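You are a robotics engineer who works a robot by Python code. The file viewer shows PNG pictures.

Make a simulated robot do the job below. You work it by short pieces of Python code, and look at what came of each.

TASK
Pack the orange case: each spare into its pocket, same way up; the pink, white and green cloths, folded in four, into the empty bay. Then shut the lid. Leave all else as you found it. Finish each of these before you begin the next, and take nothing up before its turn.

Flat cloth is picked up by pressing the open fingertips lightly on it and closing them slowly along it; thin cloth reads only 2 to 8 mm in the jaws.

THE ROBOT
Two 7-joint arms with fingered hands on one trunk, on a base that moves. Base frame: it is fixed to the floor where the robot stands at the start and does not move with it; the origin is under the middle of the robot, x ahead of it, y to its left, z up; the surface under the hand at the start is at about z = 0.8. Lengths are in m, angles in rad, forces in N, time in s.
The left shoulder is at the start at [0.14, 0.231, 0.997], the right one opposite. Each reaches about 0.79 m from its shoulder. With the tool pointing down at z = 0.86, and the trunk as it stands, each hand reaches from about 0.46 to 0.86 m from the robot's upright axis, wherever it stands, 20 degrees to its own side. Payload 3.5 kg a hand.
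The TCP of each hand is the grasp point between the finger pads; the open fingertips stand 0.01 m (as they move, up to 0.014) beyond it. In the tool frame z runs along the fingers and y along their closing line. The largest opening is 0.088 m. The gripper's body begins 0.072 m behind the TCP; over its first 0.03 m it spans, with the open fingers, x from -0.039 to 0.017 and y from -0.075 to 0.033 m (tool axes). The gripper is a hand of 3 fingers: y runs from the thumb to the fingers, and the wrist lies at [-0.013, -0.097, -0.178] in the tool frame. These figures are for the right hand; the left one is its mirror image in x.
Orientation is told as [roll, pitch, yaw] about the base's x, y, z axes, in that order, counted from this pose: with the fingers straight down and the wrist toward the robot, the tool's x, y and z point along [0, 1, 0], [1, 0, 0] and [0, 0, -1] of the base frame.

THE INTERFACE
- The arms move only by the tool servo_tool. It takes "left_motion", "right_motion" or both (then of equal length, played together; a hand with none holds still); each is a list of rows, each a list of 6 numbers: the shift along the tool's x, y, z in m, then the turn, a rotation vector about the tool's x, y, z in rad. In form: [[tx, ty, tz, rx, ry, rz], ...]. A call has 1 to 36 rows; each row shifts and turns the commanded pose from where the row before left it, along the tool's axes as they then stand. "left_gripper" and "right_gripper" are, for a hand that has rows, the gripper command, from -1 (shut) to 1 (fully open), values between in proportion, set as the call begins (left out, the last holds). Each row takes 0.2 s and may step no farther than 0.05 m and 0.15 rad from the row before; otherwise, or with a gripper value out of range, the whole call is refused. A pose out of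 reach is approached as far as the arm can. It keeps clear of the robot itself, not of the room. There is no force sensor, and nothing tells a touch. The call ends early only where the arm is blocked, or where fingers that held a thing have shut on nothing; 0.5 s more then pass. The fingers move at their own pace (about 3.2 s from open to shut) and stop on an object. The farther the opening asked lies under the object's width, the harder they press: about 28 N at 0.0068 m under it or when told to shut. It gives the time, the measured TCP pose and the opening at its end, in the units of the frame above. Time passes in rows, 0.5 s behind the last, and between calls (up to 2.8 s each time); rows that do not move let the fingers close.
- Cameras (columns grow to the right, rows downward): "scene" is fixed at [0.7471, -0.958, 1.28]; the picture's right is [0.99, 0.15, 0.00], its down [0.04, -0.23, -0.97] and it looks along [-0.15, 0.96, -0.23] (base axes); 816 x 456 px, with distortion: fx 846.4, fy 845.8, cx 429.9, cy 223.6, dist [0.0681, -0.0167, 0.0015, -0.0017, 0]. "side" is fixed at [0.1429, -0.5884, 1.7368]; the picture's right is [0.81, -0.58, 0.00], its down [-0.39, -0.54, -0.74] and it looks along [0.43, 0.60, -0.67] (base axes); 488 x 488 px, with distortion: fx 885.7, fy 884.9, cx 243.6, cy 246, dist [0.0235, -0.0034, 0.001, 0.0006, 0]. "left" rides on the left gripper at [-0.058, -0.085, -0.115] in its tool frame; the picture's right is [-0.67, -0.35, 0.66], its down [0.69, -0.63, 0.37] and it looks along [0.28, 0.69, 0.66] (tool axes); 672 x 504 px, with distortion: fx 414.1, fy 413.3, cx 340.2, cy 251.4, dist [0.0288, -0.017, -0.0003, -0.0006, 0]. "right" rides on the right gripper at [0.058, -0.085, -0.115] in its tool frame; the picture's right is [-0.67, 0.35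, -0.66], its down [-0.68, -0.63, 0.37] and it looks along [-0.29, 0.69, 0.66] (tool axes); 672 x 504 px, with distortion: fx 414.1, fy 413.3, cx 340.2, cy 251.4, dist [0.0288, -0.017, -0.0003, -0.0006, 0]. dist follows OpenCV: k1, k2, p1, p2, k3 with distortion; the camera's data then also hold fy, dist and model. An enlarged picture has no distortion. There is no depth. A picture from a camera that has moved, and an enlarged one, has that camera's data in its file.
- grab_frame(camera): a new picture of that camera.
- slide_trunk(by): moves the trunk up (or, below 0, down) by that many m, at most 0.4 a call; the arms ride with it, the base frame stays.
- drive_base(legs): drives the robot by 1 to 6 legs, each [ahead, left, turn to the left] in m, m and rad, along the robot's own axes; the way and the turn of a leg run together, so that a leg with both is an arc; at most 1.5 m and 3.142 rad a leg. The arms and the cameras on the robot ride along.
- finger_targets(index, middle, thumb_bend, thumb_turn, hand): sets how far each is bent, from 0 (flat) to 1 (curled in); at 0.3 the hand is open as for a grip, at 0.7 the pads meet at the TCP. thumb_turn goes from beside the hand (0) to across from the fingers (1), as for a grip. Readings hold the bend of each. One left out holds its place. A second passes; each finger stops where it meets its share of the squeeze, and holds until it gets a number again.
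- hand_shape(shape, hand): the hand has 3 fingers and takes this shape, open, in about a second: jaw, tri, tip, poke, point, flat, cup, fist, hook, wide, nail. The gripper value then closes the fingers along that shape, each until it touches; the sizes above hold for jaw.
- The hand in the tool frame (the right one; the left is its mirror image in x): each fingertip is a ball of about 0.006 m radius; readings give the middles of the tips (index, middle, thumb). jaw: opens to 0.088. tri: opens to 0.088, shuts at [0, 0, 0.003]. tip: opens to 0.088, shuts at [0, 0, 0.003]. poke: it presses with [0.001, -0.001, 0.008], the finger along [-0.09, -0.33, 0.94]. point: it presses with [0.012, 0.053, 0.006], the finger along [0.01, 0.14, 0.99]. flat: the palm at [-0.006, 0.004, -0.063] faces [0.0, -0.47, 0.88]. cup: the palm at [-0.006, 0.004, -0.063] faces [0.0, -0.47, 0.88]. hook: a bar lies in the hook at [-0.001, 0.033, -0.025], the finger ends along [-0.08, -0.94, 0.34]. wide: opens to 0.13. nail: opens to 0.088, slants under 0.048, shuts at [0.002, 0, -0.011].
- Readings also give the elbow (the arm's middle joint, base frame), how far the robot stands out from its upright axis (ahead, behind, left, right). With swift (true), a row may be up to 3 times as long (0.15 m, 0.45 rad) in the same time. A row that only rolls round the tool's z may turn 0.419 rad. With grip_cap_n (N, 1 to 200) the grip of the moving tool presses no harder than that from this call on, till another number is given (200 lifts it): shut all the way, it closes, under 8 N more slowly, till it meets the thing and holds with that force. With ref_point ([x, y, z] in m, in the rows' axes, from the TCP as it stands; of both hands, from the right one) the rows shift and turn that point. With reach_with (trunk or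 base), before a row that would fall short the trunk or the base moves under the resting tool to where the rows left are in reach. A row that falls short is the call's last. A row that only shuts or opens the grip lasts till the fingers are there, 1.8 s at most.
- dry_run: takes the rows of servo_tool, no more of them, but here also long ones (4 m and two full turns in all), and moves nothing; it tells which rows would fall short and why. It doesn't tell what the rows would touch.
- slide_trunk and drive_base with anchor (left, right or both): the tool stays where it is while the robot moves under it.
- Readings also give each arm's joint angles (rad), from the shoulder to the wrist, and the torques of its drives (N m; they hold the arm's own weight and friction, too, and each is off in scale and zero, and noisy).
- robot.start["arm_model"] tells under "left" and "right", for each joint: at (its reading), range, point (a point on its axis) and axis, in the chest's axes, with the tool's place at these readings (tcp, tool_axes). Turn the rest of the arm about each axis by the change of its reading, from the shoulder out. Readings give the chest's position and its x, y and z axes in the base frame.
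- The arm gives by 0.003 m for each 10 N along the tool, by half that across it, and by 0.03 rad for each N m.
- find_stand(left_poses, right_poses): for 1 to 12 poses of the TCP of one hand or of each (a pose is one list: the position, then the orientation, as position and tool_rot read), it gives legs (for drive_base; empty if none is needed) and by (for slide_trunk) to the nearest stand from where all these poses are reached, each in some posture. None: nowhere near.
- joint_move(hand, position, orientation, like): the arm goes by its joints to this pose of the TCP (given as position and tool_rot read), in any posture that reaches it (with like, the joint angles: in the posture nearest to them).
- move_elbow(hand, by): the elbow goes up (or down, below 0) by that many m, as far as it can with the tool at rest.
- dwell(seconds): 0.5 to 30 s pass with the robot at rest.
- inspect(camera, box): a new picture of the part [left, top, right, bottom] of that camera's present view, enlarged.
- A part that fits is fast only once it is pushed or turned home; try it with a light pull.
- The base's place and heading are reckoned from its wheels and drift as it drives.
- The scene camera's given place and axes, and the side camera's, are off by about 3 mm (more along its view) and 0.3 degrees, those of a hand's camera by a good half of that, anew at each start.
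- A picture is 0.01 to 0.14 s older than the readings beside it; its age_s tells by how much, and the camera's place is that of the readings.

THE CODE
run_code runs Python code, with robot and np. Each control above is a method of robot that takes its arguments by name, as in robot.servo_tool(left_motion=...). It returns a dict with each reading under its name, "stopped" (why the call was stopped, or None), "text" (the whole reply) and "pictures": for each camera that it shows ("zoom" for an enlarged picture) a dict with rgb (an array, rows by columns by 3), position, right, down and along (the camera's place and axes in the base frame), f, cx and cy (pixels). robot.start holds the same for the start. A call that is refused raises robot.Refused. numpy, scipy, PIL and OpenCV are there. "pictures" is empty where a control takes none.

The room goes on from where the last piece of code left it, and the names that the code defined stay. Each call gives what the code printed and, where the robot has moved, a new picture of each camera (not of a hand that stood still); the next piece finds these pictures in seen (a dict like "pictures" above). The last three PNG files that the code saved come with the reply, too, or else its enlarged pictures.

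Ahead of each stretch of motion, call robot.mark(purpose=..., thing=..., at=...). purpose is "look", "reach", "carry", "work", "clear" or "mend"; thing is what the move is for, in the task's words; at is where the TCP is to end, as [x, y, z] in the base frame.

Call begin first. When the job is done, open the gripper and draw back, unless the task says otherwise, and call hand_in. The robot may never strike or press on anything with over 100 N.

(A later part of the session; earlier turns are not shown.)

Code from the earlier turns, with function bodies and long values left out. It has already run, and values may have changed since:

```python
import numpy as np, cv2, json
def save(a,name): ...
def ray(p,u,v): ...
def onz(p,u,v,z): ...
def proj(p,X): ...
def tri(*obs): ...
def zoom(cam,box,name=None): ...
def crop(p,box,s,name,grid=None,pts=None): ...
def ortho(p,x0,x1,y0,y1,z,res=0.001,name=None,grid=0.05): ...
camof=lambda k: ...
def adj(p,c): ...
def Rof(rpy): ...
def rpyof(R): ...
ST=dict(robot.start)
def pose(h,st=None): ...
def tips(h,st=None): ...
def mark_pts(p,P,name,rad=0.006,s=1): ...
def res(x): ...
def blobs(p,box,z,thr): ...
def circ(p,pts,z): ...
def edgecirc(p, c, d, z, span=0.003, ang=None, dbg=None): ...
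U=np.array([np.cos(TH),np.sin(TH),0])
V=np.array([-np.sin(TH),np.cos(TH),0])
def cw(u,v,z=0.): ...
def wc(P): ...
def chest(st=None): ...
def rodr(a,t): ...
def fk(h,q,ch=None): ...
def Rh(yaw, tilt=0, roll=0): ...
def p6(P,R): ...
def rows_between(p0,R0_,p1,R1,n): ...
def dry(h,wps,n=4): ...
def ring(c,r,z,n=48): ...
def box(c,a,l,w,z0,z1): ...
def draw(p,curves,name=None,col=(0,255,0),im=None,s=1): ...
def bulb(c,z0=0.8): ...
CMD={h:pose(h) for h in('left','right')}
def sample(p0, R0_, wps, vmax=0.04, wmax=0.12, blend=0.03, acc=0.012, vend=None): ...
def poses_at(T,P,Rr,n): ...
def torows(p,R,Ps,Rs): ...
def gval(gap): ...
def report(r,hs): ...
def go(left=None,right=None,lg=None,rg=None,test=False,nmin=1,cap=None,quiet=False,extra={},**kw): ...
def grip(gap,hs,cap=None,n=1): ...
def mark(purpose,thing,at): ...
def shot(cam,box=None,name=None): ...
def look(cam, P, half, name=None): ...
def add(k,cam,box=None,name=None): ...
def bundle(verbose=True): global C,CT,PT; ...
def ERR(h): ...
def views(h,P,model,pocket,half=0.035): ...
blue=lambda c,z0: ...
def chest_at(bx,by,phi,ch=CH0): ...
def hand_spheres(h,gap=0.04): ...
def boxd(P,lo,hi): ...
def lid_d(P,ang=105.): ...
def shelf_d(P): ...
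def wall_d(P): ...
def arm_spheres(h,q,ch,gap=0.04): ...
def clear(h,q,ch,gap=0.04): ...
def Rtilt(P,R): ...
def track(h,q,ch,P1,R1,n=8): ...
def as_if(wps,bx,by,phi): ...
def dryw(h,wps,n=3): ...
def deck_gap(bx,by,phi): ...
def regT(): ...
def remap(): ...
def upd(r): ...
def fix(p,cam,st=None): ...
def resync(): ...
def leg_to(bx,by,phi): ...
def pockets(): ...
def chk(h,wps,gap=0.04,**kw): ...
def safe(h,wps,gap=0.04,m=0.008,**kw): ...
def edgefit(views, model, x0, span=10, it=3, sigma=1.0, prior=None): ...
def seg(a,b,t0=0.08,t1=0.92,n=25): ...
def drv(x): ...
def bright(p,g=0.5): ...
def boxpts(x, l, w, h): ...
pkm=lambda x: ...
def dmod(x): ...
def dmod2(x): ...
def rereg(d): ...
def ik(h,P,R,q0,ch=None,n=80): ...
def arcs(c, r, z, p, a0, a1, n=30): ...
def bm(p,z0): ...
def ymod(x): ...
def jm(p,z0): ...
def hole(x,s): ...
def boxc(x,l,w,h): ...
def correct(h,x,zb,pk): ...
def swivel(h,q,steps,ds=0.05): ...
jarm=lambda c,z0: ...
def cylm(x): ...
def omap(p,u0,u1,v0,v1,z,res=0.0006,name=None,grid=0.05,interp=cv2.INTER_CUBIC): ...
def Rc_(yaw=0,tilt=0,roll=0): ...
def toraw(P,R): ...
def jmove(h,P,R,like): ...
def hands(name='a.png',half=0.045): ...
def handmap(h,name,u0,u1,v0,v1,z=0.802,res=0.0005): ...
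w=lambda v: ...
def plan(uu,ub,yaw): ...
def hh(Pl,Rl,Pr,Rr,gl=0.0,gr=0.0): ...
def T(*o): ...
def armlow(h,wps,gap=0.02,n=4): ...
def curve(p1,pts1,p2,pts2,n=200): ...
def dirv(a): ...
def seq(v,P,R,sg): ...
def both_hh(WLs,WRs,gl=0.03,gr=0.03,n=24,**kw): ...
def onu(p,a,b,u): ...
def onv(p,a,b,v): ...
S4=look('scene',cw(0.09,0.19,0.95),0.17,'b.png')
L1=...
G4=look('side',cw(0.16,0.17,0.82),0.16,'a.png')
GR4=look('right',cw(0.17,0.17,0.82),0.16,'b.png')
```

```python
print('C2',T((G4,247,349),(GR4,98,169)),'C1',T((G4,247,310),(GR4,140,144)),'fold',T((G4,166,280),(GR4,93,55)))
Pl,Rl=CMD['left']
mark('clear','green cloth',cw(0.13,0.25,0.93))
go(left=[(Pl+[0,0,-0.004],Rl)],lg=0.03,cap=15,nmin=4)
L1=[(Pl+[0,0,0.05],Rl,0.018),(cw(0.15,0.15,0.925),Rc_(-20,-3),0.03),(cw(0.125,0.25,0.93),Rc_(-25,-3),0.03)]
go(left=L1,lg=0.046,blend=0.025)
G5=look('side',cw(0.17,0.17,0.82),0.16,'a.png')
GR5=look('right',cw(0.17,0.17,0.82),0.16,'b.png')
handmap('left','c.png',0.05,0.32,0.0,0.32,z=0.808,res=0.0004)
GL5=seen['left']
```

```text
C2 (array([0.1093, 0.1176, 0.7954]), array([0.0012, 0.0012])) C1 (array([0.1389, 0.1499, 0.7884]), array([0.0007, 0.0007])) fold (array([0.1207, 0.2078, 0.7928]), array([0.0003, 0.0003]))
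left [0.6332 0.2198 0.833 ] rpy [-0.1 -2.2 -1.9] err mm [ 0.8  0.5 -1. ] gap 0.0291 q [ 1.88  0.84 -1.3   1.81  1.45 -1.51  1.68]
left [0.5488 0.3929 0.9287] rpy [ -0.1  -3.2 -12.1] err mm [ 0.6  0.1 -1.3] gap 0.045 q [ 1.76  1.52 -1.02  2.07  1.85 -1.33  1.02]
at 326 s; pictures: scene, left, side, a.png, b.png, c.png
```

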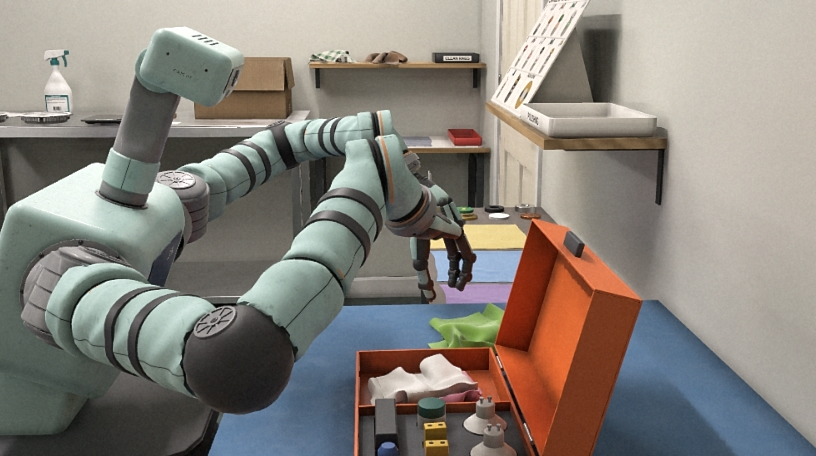

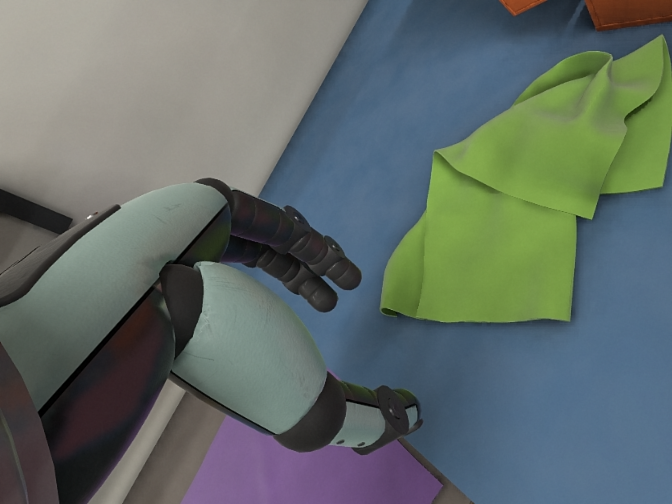

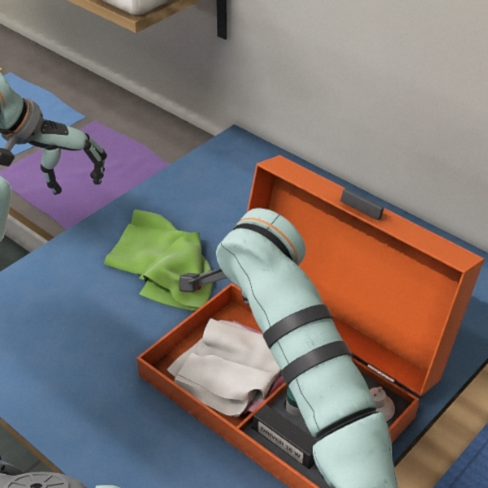

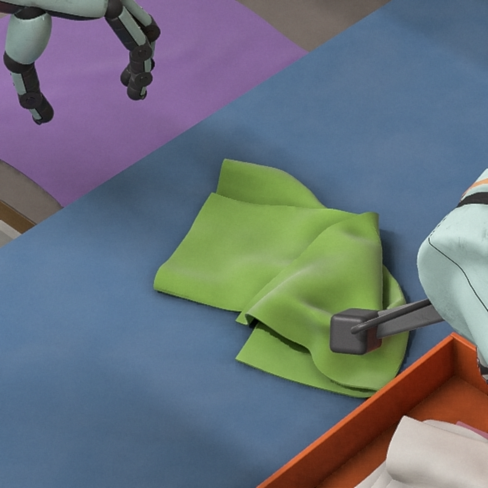

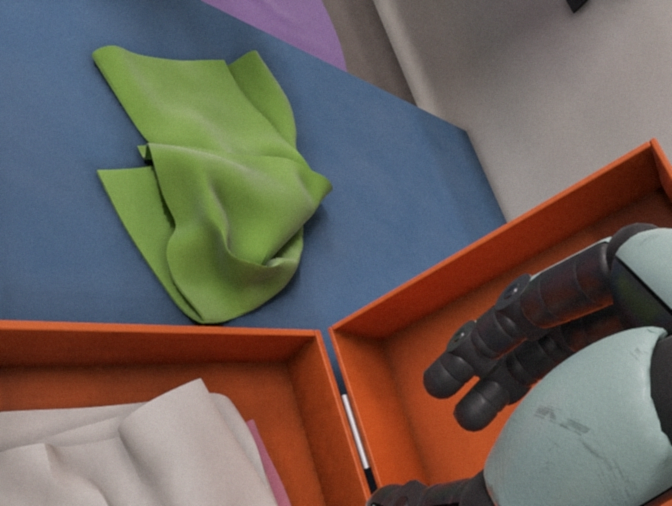

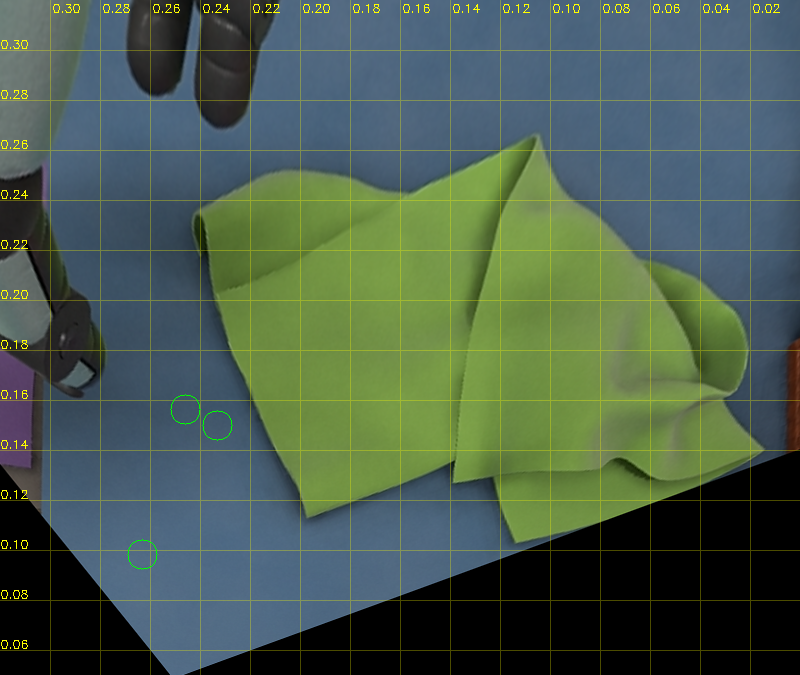

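```python
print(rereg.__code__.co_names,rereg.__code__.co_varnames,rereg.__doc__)
a=look('right',cw(0.189,0.0,0.838),0.02,'a.png'); b=look('left',cw(0.185,0.01,0.82),0.03)
a=draw(a,[np.array([cw(0.16,0,0.838),cw(0.189,0,0.838),cw(0.189,-0.03,0.838)])],'a.png') 
b0=robot.grab_frame(camera='left')['pictures']['left']
c=look('side',cw(0.189,0.0,0.838),0.02); draw(c,[np.array([cw(0.16,0,0.838),cw(0.189,0,0.838),cw(0.189,-0.03,0.838)])],'c.png')
draw(b,[np.array([cw(0.16,0,0.8005),cw(0.189,0,0.8005),cw(0.189,0,0.838)])],'b.png')
print('C2',T((G5,236,358),(GL5,662,187)),T((G5,236,358),(GR5,98,170)),T((GL5,662,187),(GR5,98,170)))
```

```text
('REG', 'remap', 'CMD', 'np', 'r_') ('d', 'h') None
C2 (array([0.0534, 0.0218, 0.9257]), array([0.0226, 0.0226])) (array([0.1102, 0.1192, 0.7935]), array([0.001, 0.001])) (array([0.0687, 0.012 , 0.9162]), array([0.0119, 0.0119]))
at 326 s; pictures: a.png, c.png, b.png
```

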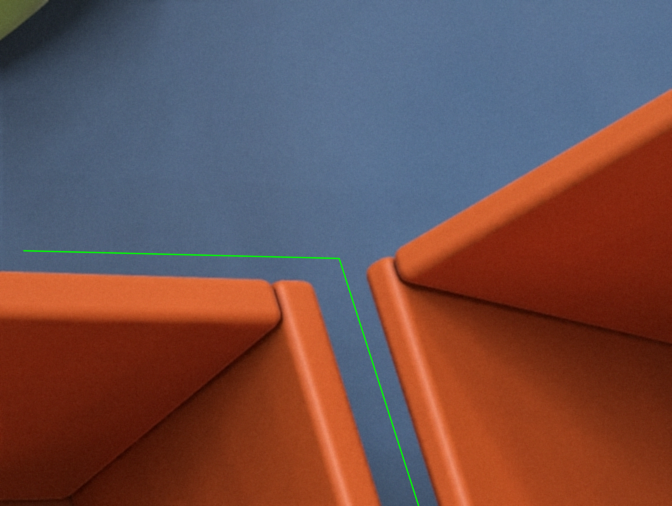

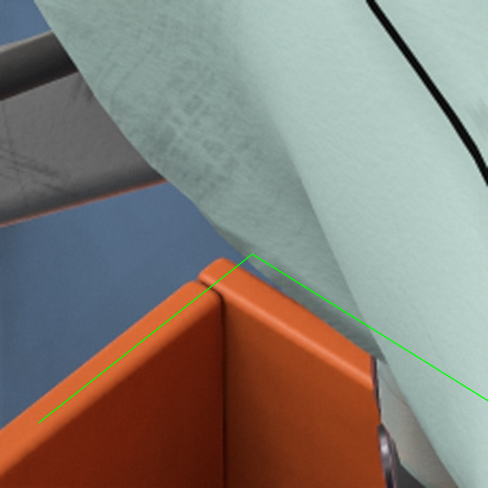

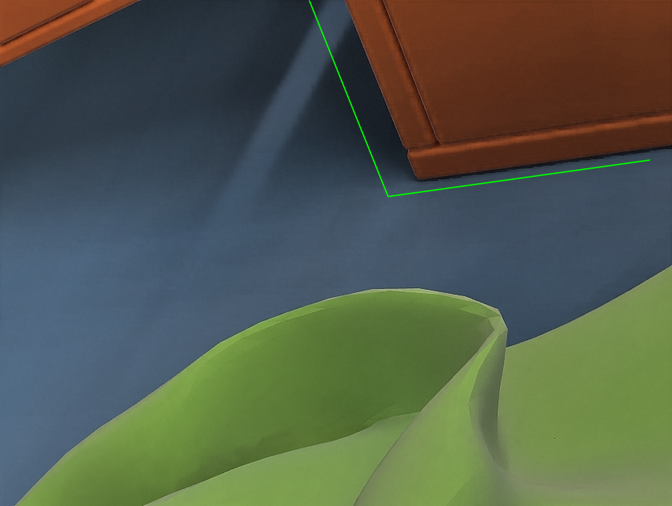

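```python
GL5=look('left',cw(0.18,0.17,0.81),0.10,'a.png')
GR5=look('right',cw(0.17,0.17,0.81),0.09,'b.png')
G5=look('side',cw(0.17,0.18,0.81),0.09,'c.png')
```

```text
at 326 s; pictures: a.png, b.png, c.png
```

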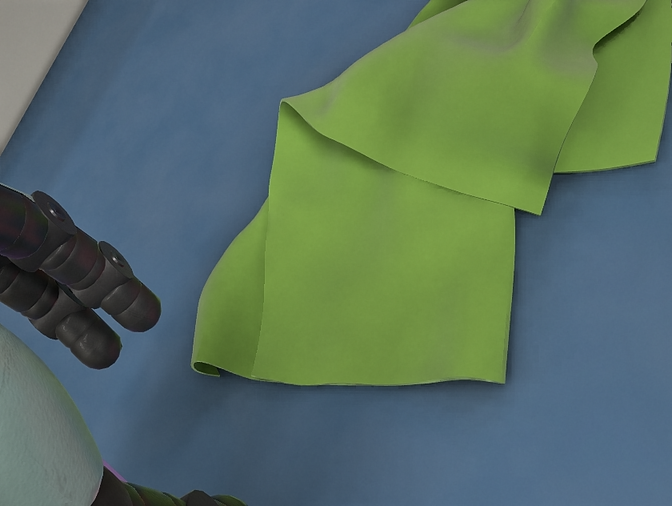

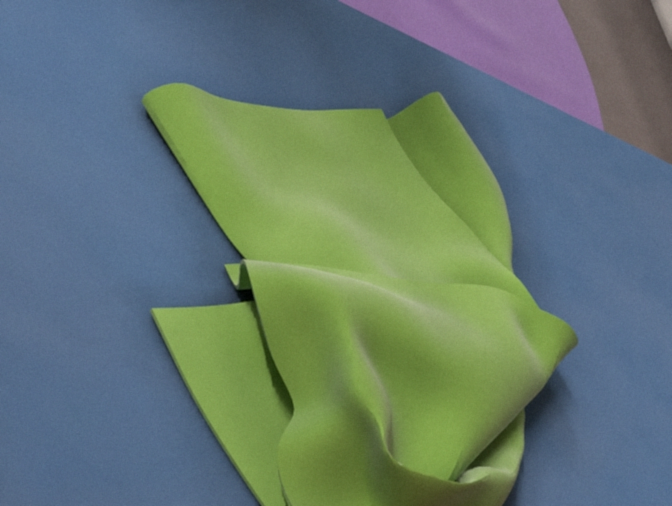

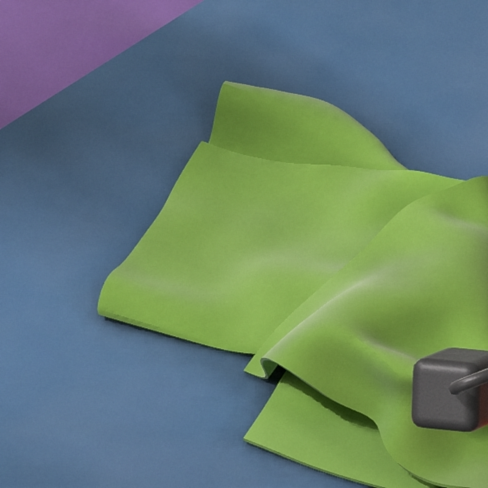

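```python
print('C4',T((GL5,251,377),(GR5,381,110)),T((G5,201,141),(GR5,381,110)))
print('C1',T((GL5,541,215),(GR5,225,266)),T((G5,244,370),(GR5,225,266)))
print('C2',T((GL5,655,163),(GR5,151,309)))
print('apex',T((GL5,283,100),(GR5,577,342)))
print('kink top',T((G5,260,358),(GR5,244,261)),T((GL5,553,172),(GR5,244,261)))
print('ridge'); _=curve(GR5,[(280,266),(330,276),(380,290)],G5,[(260,358),(300,320),(340,292),(380,280)])
print('edge C4'); _=curve(GL5,[(258,330),(264,270),(268,200),(275,150)],GR5,[(381,110),(400,140),(430,182),(470,225),(510,270),(540,310),(577,342)])
omap(GL5,0.09,0.28,0.05,0.26,0.81,res=0.00028,name='a.png',grid=0.02)
```

```text
C4 (array([0.2041, 0.2341, 0.8058]), array([0.0003, 0.0003])) (array([0.2135, 0.2511, 0.7934]), array([0.001, 0.001]))
C1 (array([0.1304, 0.1358, 0.7998]), array([0.0002, 0.0002])) (array([0.1393, 0.1514, 0.7852]), array([0.0008, 0.0008]))
C2 (array([0.1054, 0.1111, 0.8005]), array([0.0003, 0.0003]))
apex (array([0.2447, 0.1159, 0.8267]), array([0.0001, 0.0001]))
kink top (array([0.136 , 0.1376, 0.8029]), array([0.0005, 0.0005])) (array([0.128 , 0.1256, 0.8139]), array([0.0012, 0.0012]))
ridge
(280, 266) [278. 341.] [0.1491 0.1423 0.7997] 0.0
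(330, 276) [308. 315.] [0.1679 0.1461 0.7974] 0.0001
(380, 290) [346. 290.] [0.1833 0.1416 0.8015] 0.0
edge C4
(258, 330) [411. 155.] [0.2123 0.2149 0.8055] 0.0
(264, 270) [454. 208.] [0.2231 0.1897 0.8081] 0.0
(268, 200) [510. 269.] [0.2365 0.1594 0.8129] 0.0
(275, 150) [547. 316.] [0.2444 0.1361 0.8163] 0.0
at 326 s; pictures: a.png
```

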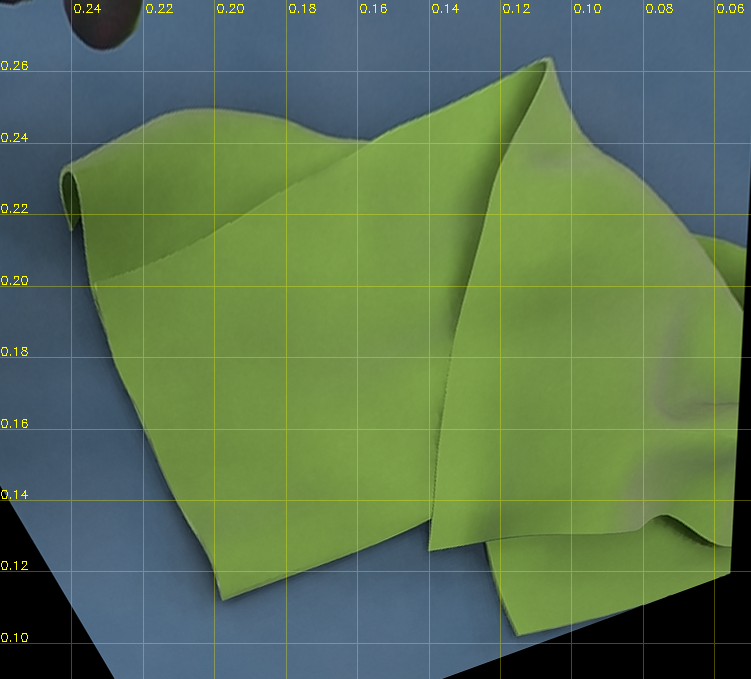

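```python
gp=0.042; hs=gp/2+0.006
th4=cw(0.204,0.234,0)+0.008*dirv(-66)+0.015*dirv(-156); th1=cw(0.153,0.1215,0)
for yl,yr,rl,rr in ((-66,-5,0,0),(-70,0,0,0),(-72,0,-4,4),(-70,-3,-3,5)):
    R4=Rc_(yl,-3,rl); R1_=Rc_(yr,-1.3,rr)
    P4=th4+hs*dirv(yl)+[0,0,0.814]; P1=th1+hs*dirv(yr)+[0,0,0.8165]
    print(yl,yr,rl,rr,np.round(wc(P4),4),np.round(wc(P1),4),hh(P4,R4,P1,R1_,gp,gp))
aL=[(P4+[0,0,0.05],R4),(P4,R4)]
aR=[(cw(0.115,0.03,0.93),Rc_(15,-5)),(P1+[0,0,0.05]-0.005*U,R1_),(P1,R1_)]
uL=[(P4+[0,0,0.04],R4),(cw(0.16,0.225,0.94),Rc_(-75,-5)),(cw(0.07,0.235,1.07),Rc_(-80,-10,8)),(cw(0.10,0.235,1.04),Rc_(-80,-10,8)),(cw(0.23,0.235,0.94),Rc_(-80,-5,5)),(cw(0.125,0.235,0.815),Rc_(-85,-1))]
uR=[(P1+[0,0,0.04],Rc_(5,-2)),(cw(0.14,0.10,0.94),Rc_(40,-5)),(cw(0.07,0.098,1.07),Rc_(75,-10,-8)),(cw(0.10,0.098,1.04),Rc_(75,-10,-8)),(cw(0.23,0.098,0.94),Rc_(65,-5,-8)),(cw(0.125,0.098,0.815),Rc_(85,-1))]
chk('left',aL+uL); chk('right',aR); chk('right',aR+uR)
print([round(float(hh(a[0],a[1],b[0],b[1])[0]),3) for a,b in zip(uL,uR)])
print(go(left=aL,right=aR,test=True)['text'][:200])
```

```text
-66 -5 0 0 [0.2045 0.1959 0.814 ] [0.1799 0.1191 0.8165] (np.float64(0.019), 2, 2)
-70 0 0 0 [0.2028 0.1952 0.814 ] [0.18   0.1215 0.8165] (np.float64(0.013), 2, 2)
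-72 0 -4 4 [0.2019 0.1949 0.814 ] [0.18   0.1215 0.8165] (np.float64(0.015), 2, 2)
-70 -3 -3 5 [0.2028 0.1952 0.814 ] [0.18   0.1201 0.8165] (np.float64(0.019), 2, 2)
left lid (np.float64(0.15), 'sphere', 2, 'row', 8) shelf 0.078 lowest arm 0.851 ikerr 0.000 [ 1.18  1.05 -0.45  1.68  2.28 -1.75 -0.19]
right lid (np.float64(0.059), 'sphere', 5, 'row', 4) shelf 0.263 lowest arm 0.874 ikerr 0.000 [ 1.92  0.49 -1.31  1.51  1.46 -1.71  2.08]
right lid (np.float64(0.034), 'sphere', 14, 'row', 25) shelf 0.215 lowest arm 0.860 ikerr 0.000 [ 1.55  0.57 -0.8   1.51  1.92 -1.54  0.09]
[0.014, 0.047, 0.056, 0.056, 0.05, 0.047]
11 rows: every row is in reach
every row is in reach
left fingertips at the last pose, as now bent (base frame): [[0.651, 0.326, 0.811], [0.663, 0.333, 0.811], [0.624, 0.378, 0.81]]
right fingertips at the last pose, as now bent (b
at 326 s; pictures: scene, side
```

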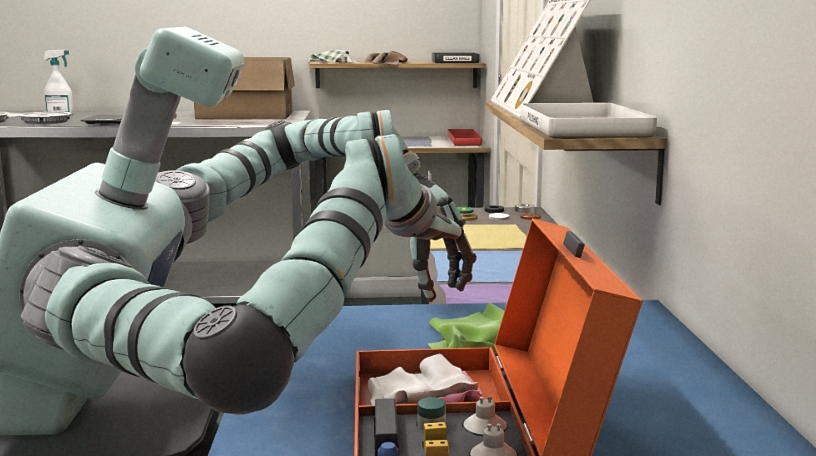

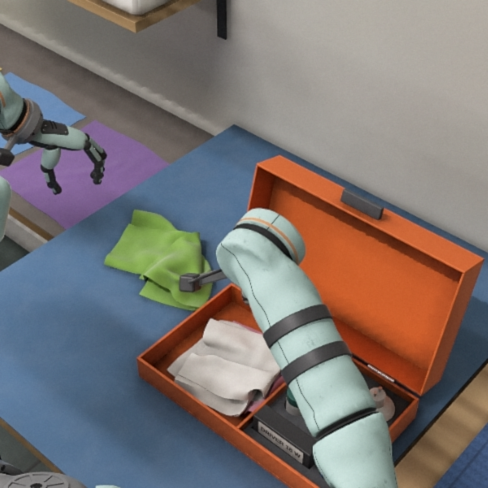

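```python
R4=Rc_(-66,-3,0); R1_=Rc_(-5,-1.3,4)
P4=th4+hs*dirv(-66)+[0,0,0.814]; P1=th1+hs*dirv(-5)+[0,0,0.8165]
aL=[(cw(0.18,0.22,0.89),Rc_(-52,-3)),(P4+[0,0,0.035],R4)]
aR=[(cw(0.125,0.03,0.93),Rc_(15,-5,3)),(P1+[0,0,0.04]-0.003*U,R1_)]
print(both_hh(aL,aR,gp,gp)); print(hh(P4,R4,P1,R1_,gp,gp))
assert min(both_hh(aL,aR,gp,gp))>0.015
mark('reach','green cloth',P1)
go(left=aL,right=aR,lg=gp,rg=gp,cap=10,vmax=0.035)
handmap('left','a.png',0.1,0.29,0.06,0.28,z=0.807,res=0.0003)
handmap('right','b.png',0.09,0.28,0.03,0.25,z=0.81,res=0.0003)
print([np.round(wc(t),4) for t in tips('left')],[np.round(wc(t),4) for t in tips('right')])
```

```text
[0.282, 0.276, 0.269, 0.26, 0.249, 0.236, 0.221, 0.206, 0.19, 0.174, 0.159, 0.144, 0.13, 0.115, 0.101, 0.087, 0.074, 0.061, 0.051, 0.042, 0.035, 0.029, 0.024, 0.021]
(np.float64(0.021), 2, 2)
left [0.639  0.3587 0.8478] rpy [ -0.3  -3.2 -52.9] err mm [ 1.1  0.7 -1.2] gap 0.0418 q [ 1.6   1.1  -0.96  1.49  2.18 -1.28 -0.11]
right [0.6294 0.2778 0.8559] rpy [ 4.1 -1.5  8. ] err mm [ 1.2  0.8 -0.6] gap 0.0397 q [ 1.94  0.48 -1.21  1.5   1.53 -1.88  2.12]
[array([0.2124, 0.169 , 0.8451]), array([0.2246, 0.1756, 0.8461]), array([0.1946, 0.2216, 0.8445])] [array([0.2053, 0.1225, 0.8527]), array([0.2057, 0.1087, 0.852 ]), array([0.1503, 0.1221, 0.8521])]
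at 329 s; pictures: scene, right, left, side, a.png, b.png
```

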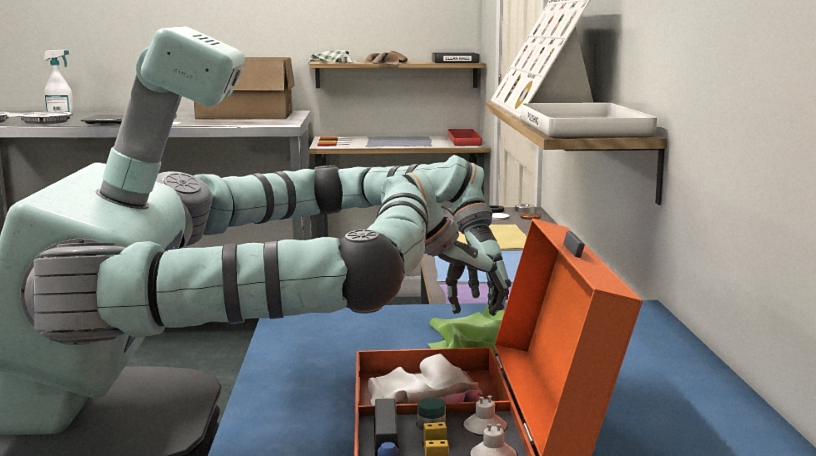

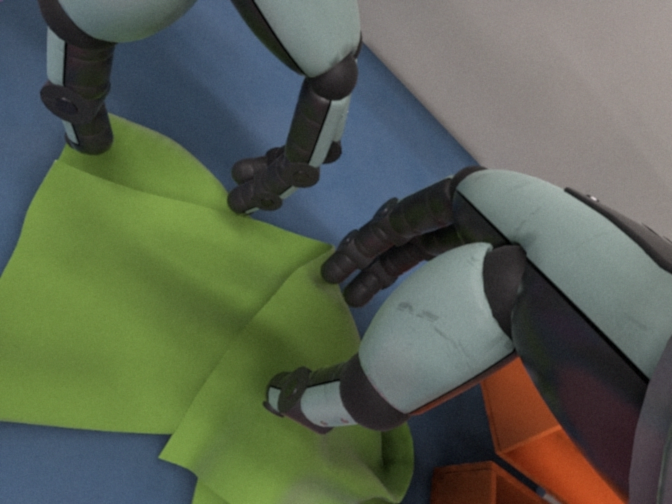

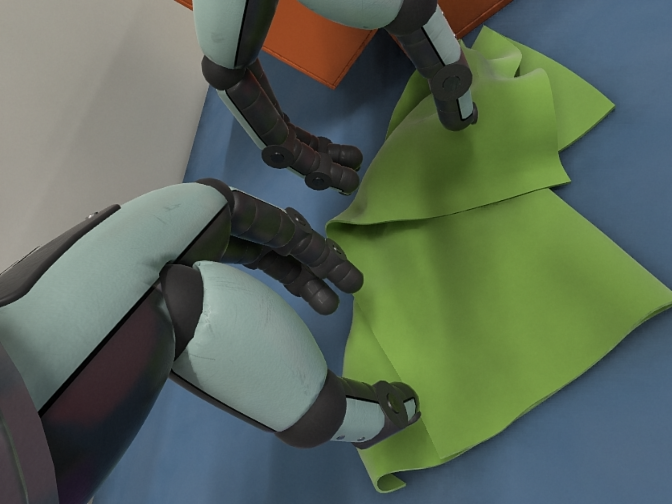

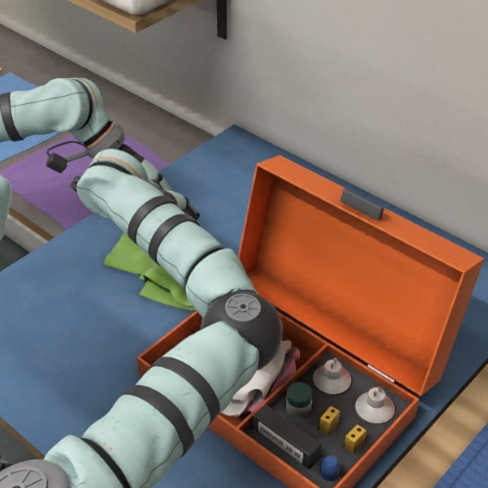

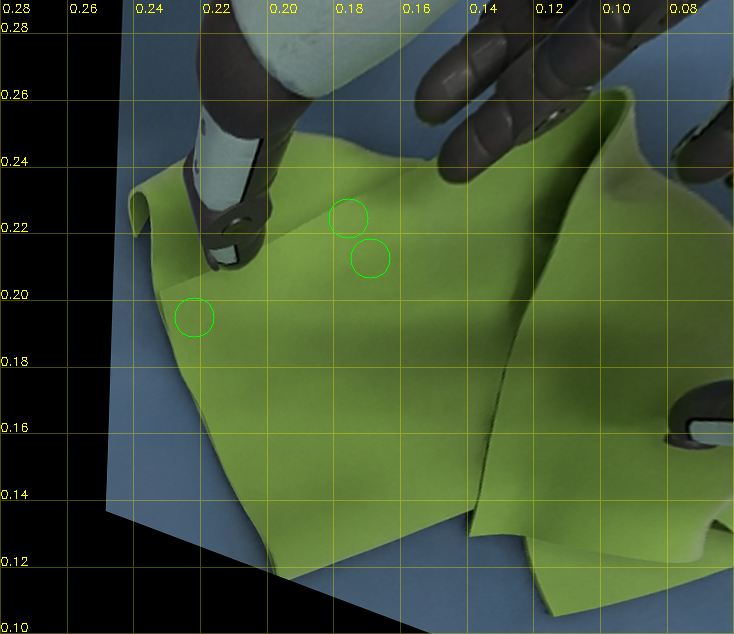

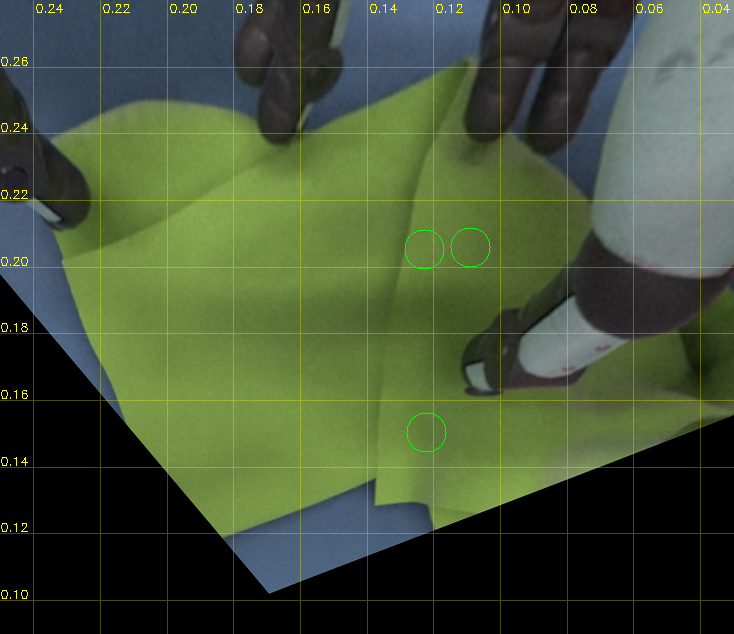

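```python
R1_=Rc_(-7,-1.3,3); P1=P1-0.002*V; P4=P4-0.001*U
mark('reach','green cloth',P1)
go(left=[(P4,R4,0.009)],right=[(P1,R1_,0.010)],acc=0.006)
print(ERR('left'),ERR('right'))
print([np.round(wc(t),4) for t in tips('left')],[np.round(wc(t),4) for t in tips('right')])
look('left',P4,0.055,'a.png'); look('right',P1,0.055,'b.png'); look('left',P1,0.055,'c.png')
```

```text
left [0.6378 0.3578 0.8135] rpy [ -0.3  -3.2 -52.9] err mm [ 0.9 -0.  -0.5] gap 0.0418 q [ 1.53  1.09 -0.96  1.5   2.12 -1.22 -0.14]
right [0.6324 0.276  0.8166] rpy [ 2.8 -1.3  6.3] err mm [0.8 0.3 0.1] gap 0.0397 q [ 1.89  0.45 -1.25  1.48  1.47 -1.86  2.14]
[ 8.91284544e-04 -8.43759890e-06 -5.00000000e-04] [7.99647365e-04 2.67345611e-04 1.00000000e-04]
[array([0.211 , 0.1683, 0.8108]), array([0.2232, 0.175 , 0.8118]), array([0.1933, 0.221 , 0.8102])] [array([0.2078, 0.1192, 0.8132]), array([0.2078, 0.1054, 0.8128]), array([0.1529, 0.1204, 0.8128])]
at 331 s; pictures: scene, right, left, side, a.png, b.png, c.png
```

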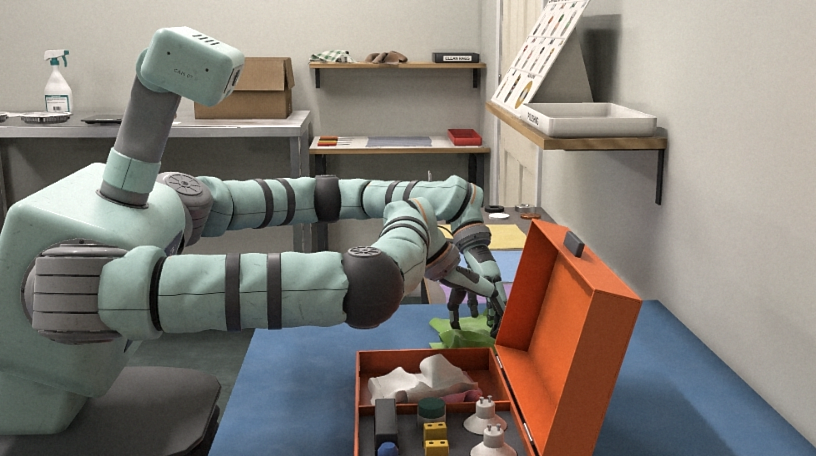

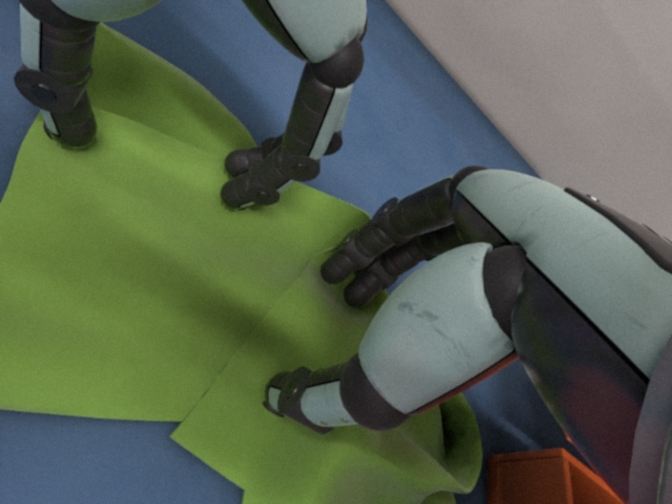

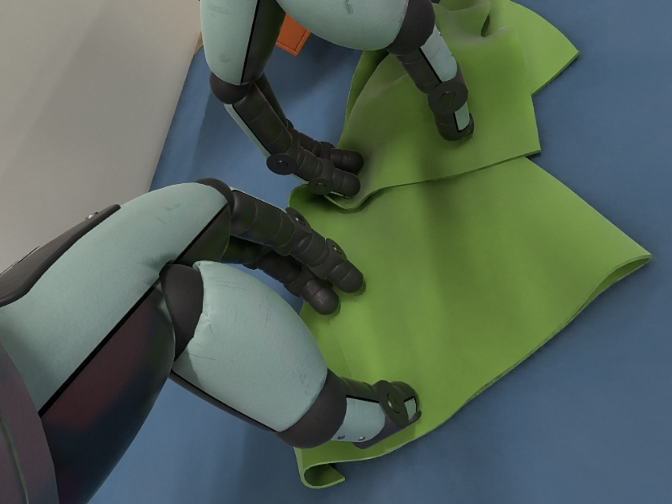

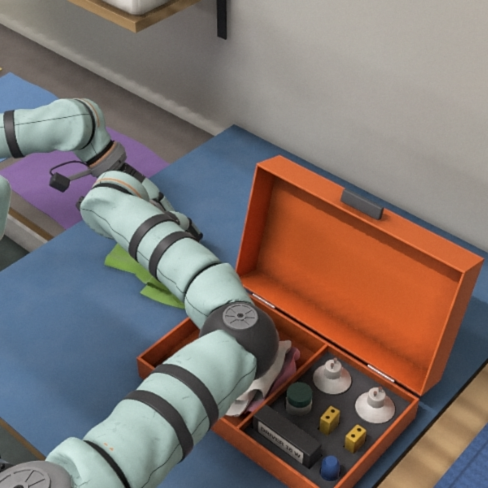

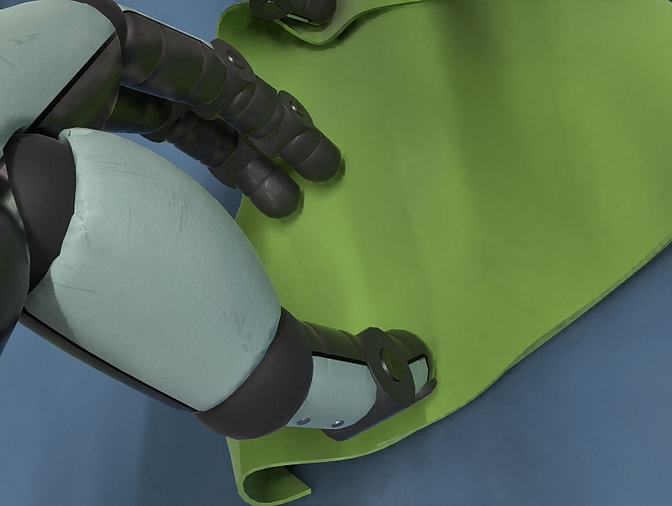

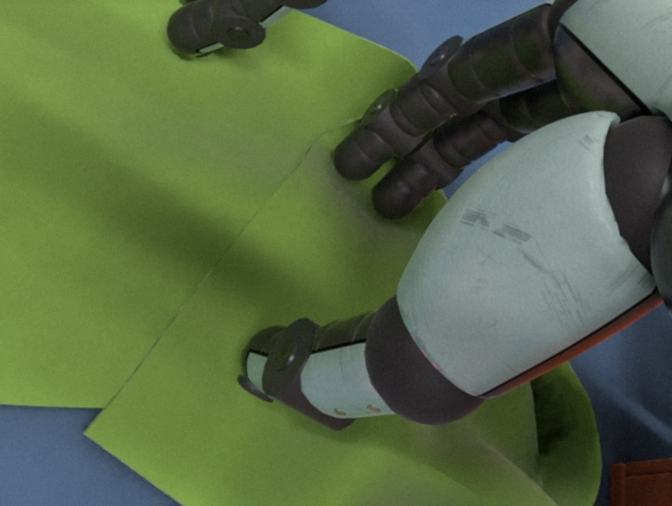

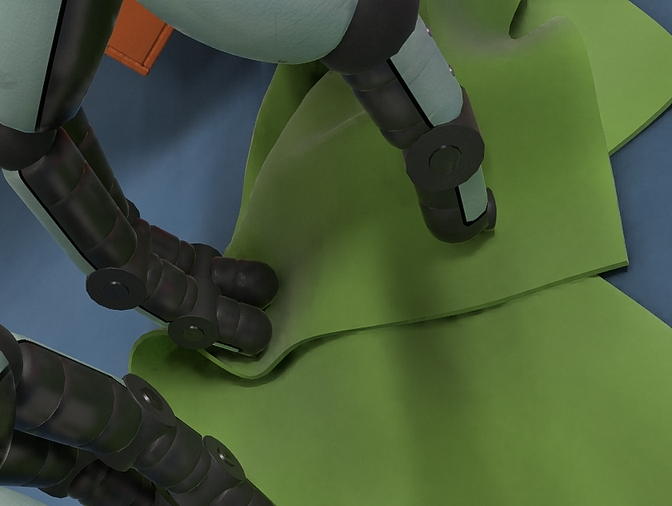

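```python
try:
    go(left=[(P4+[0,0,-0.0009],Rc_(-66,-2,0))],right=[(P1+[0,0,-0.0009],R1_)],lg=0,rg=0,cap=10,nmin=2)
except RuntimeError as e: print(e)
if max(ST['left_finger_gap'],ST['right_finger_gap'])>0.012: grip(0,['left','right'],cap=10)
print(ST['left_fingertips'],ST['right_fingertips'],ST['time_s'])
look('left',P4,0.055,'a.png'); look('right',P1,0.055,'b.png'); look('left',P1,0.055,'c.png')
```

```text
left [0.6375 0.3589 0.8126] rpy [  0.1  -2.4 -52.9] err mm [ 0.6  1.1 -0.5] gap 0.027 q [ 1.53  1.08 -0.97  1.5   2.11 -1.23 -0.14]
right [0.6325 0.2761 0.8156] rpy [ 2.8 -1.4  6.3] err mm [0.9 0.4 0. ] gap 0.022 q [ 1.88  0.45 -1.25  1.47  1.46 -1.86  2.14]
left [0.6372 0.359  0.813 ] rpy [  0.   -2.4 -52.9] err mm [ 0.3  1.2 -0.1] gap 0.0 q [ 1.53  1.08 -0.97  1.5   2.11 -1.23 -0.14]
right [0.6324 0.2762 0.8166] rpy [ 2.8 -1.4  6.3] err mm [0.8 0.5 1. ] gap 0.0 q [ 1.89  0.45 -1.25  1.47  1.46 -1.86  2.14]
  tips [[-0.0069, 0.0007, 0.0032], [0.0095, 0.0047, 0.0043], [-0.0002, -0.0142, 0.004]]
  tips [[0.0058, 0.0068, 0.005], [-0.0092, 0.0066, 0.0037], [0.0004, -0.0132, 0.0041]]
[[-0.0069, 0.0007, 0.0032], [0.0095, 0.0047, 0.0043], [-0.0002, -0.0142, 0.004]] [[0.0058, 0.0068, 0.005], [-0.0092, 0.0066, 0.0037], [0.0004, -0.0132, 0.0041]] 332.4
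at 333 s; pictures: scene, right, left, side, a.png, b.png, c.png
```

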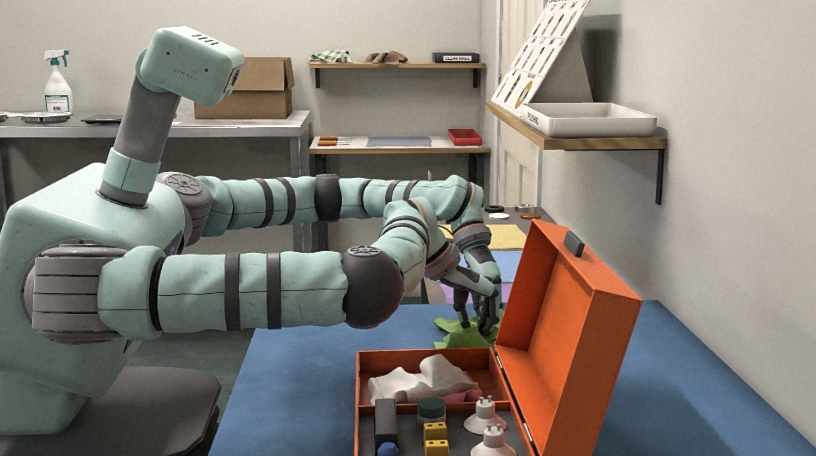

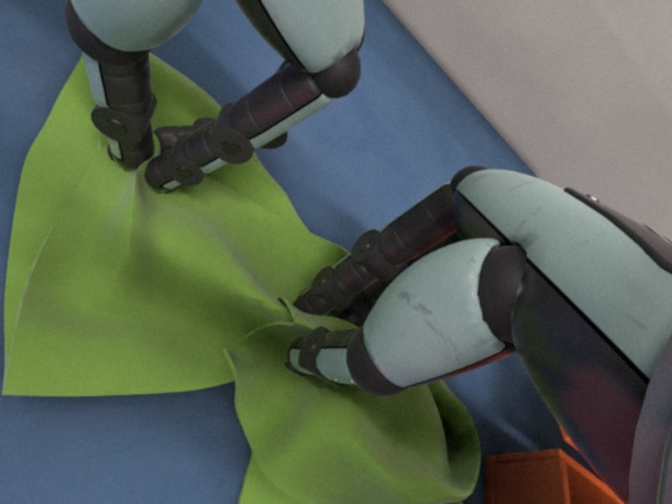

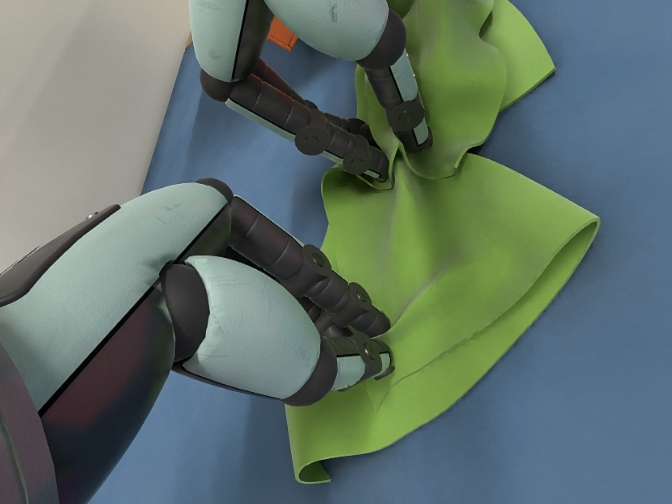

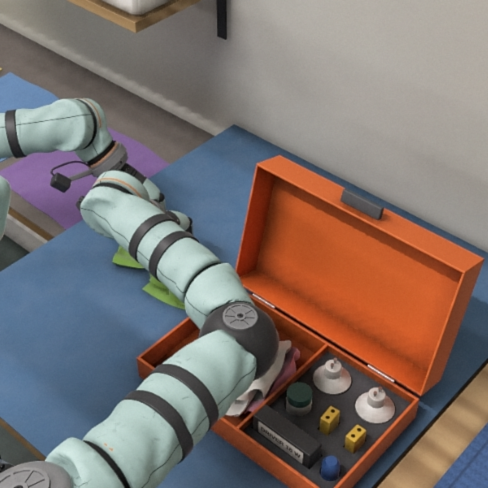

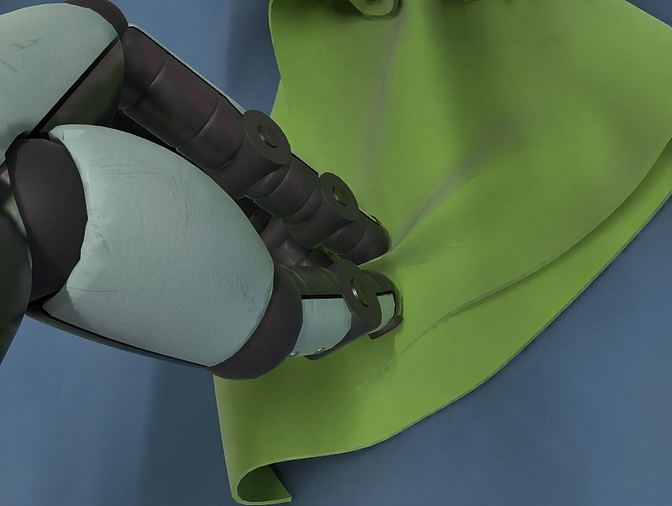

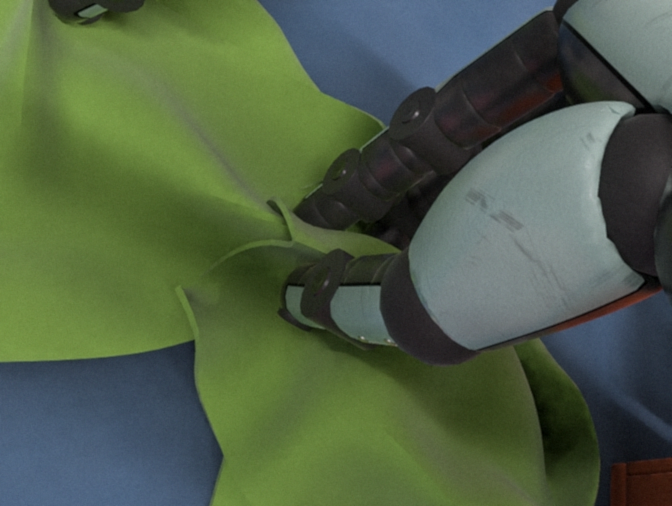

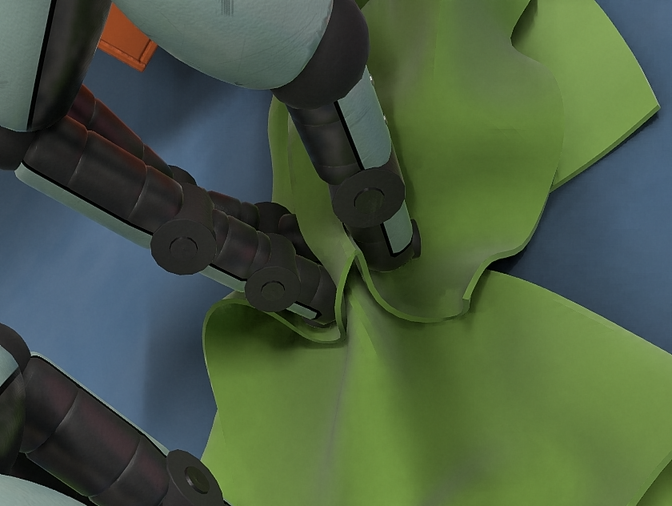

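```python
Pl,Rl=CMD['left']; Pr,Rr=CMD['right']
mark('work','green cloth',cw(0.07,0.235,1.07))
try:
    go(right=[(Pr+[0,0,0.022],Rr,0.008)],cap=4,acc=0.006)
    go(left=[(Pl+[0,0,0.02]+0.004*V,Rl,0.008),(Pl+[0,0,0.03]+0.035*V-0.003*U,Rc_(-70,-2),0.008)],cap=7,acc=0.006,blend=0.008)
except RuntimeError as e: print(e)
print(ST['left_fingertips'],ST['right_fingertips'],ST['time_s'])
look('left',CMD['left'][0],0.06,'a.png'); look('right',CMD['right'][0],0.06,'b.png'); look('left',CMD['right'][0],0.06,'c.png')
```

```text
right [0.6324 0.276  0.837 ] rpy [ 2.8 -1.3  6.3] err mm [ 0.8  0.3 -0.6] gap 0.0 q [ 1.92  0.46 -1.23  1.47  1.51 -1.89  2.14]
left [0.6271 0.39   0.8426] rpy [ -0.   -2.2 -56.8] err mm [ 1.  -1.2 -0.5] gap 0.0 q [ 1.55  1.14 -0.92  1.46  2.27 -1.36 -0.23]
[[-0.0042, 0.0018, 0.0025], [0.0094, 0.0019, 0.0041], [0.0008, -0.008, 0.003]] [[0.0054, 0.0024, 0.0019], [-0.0089, 0.0016, 0.0039], [0.0022, -0.0119, 0.0046]] 336.8
at 337 s; pictures: scene, right, left, side, a.png, b.png, c.png
```

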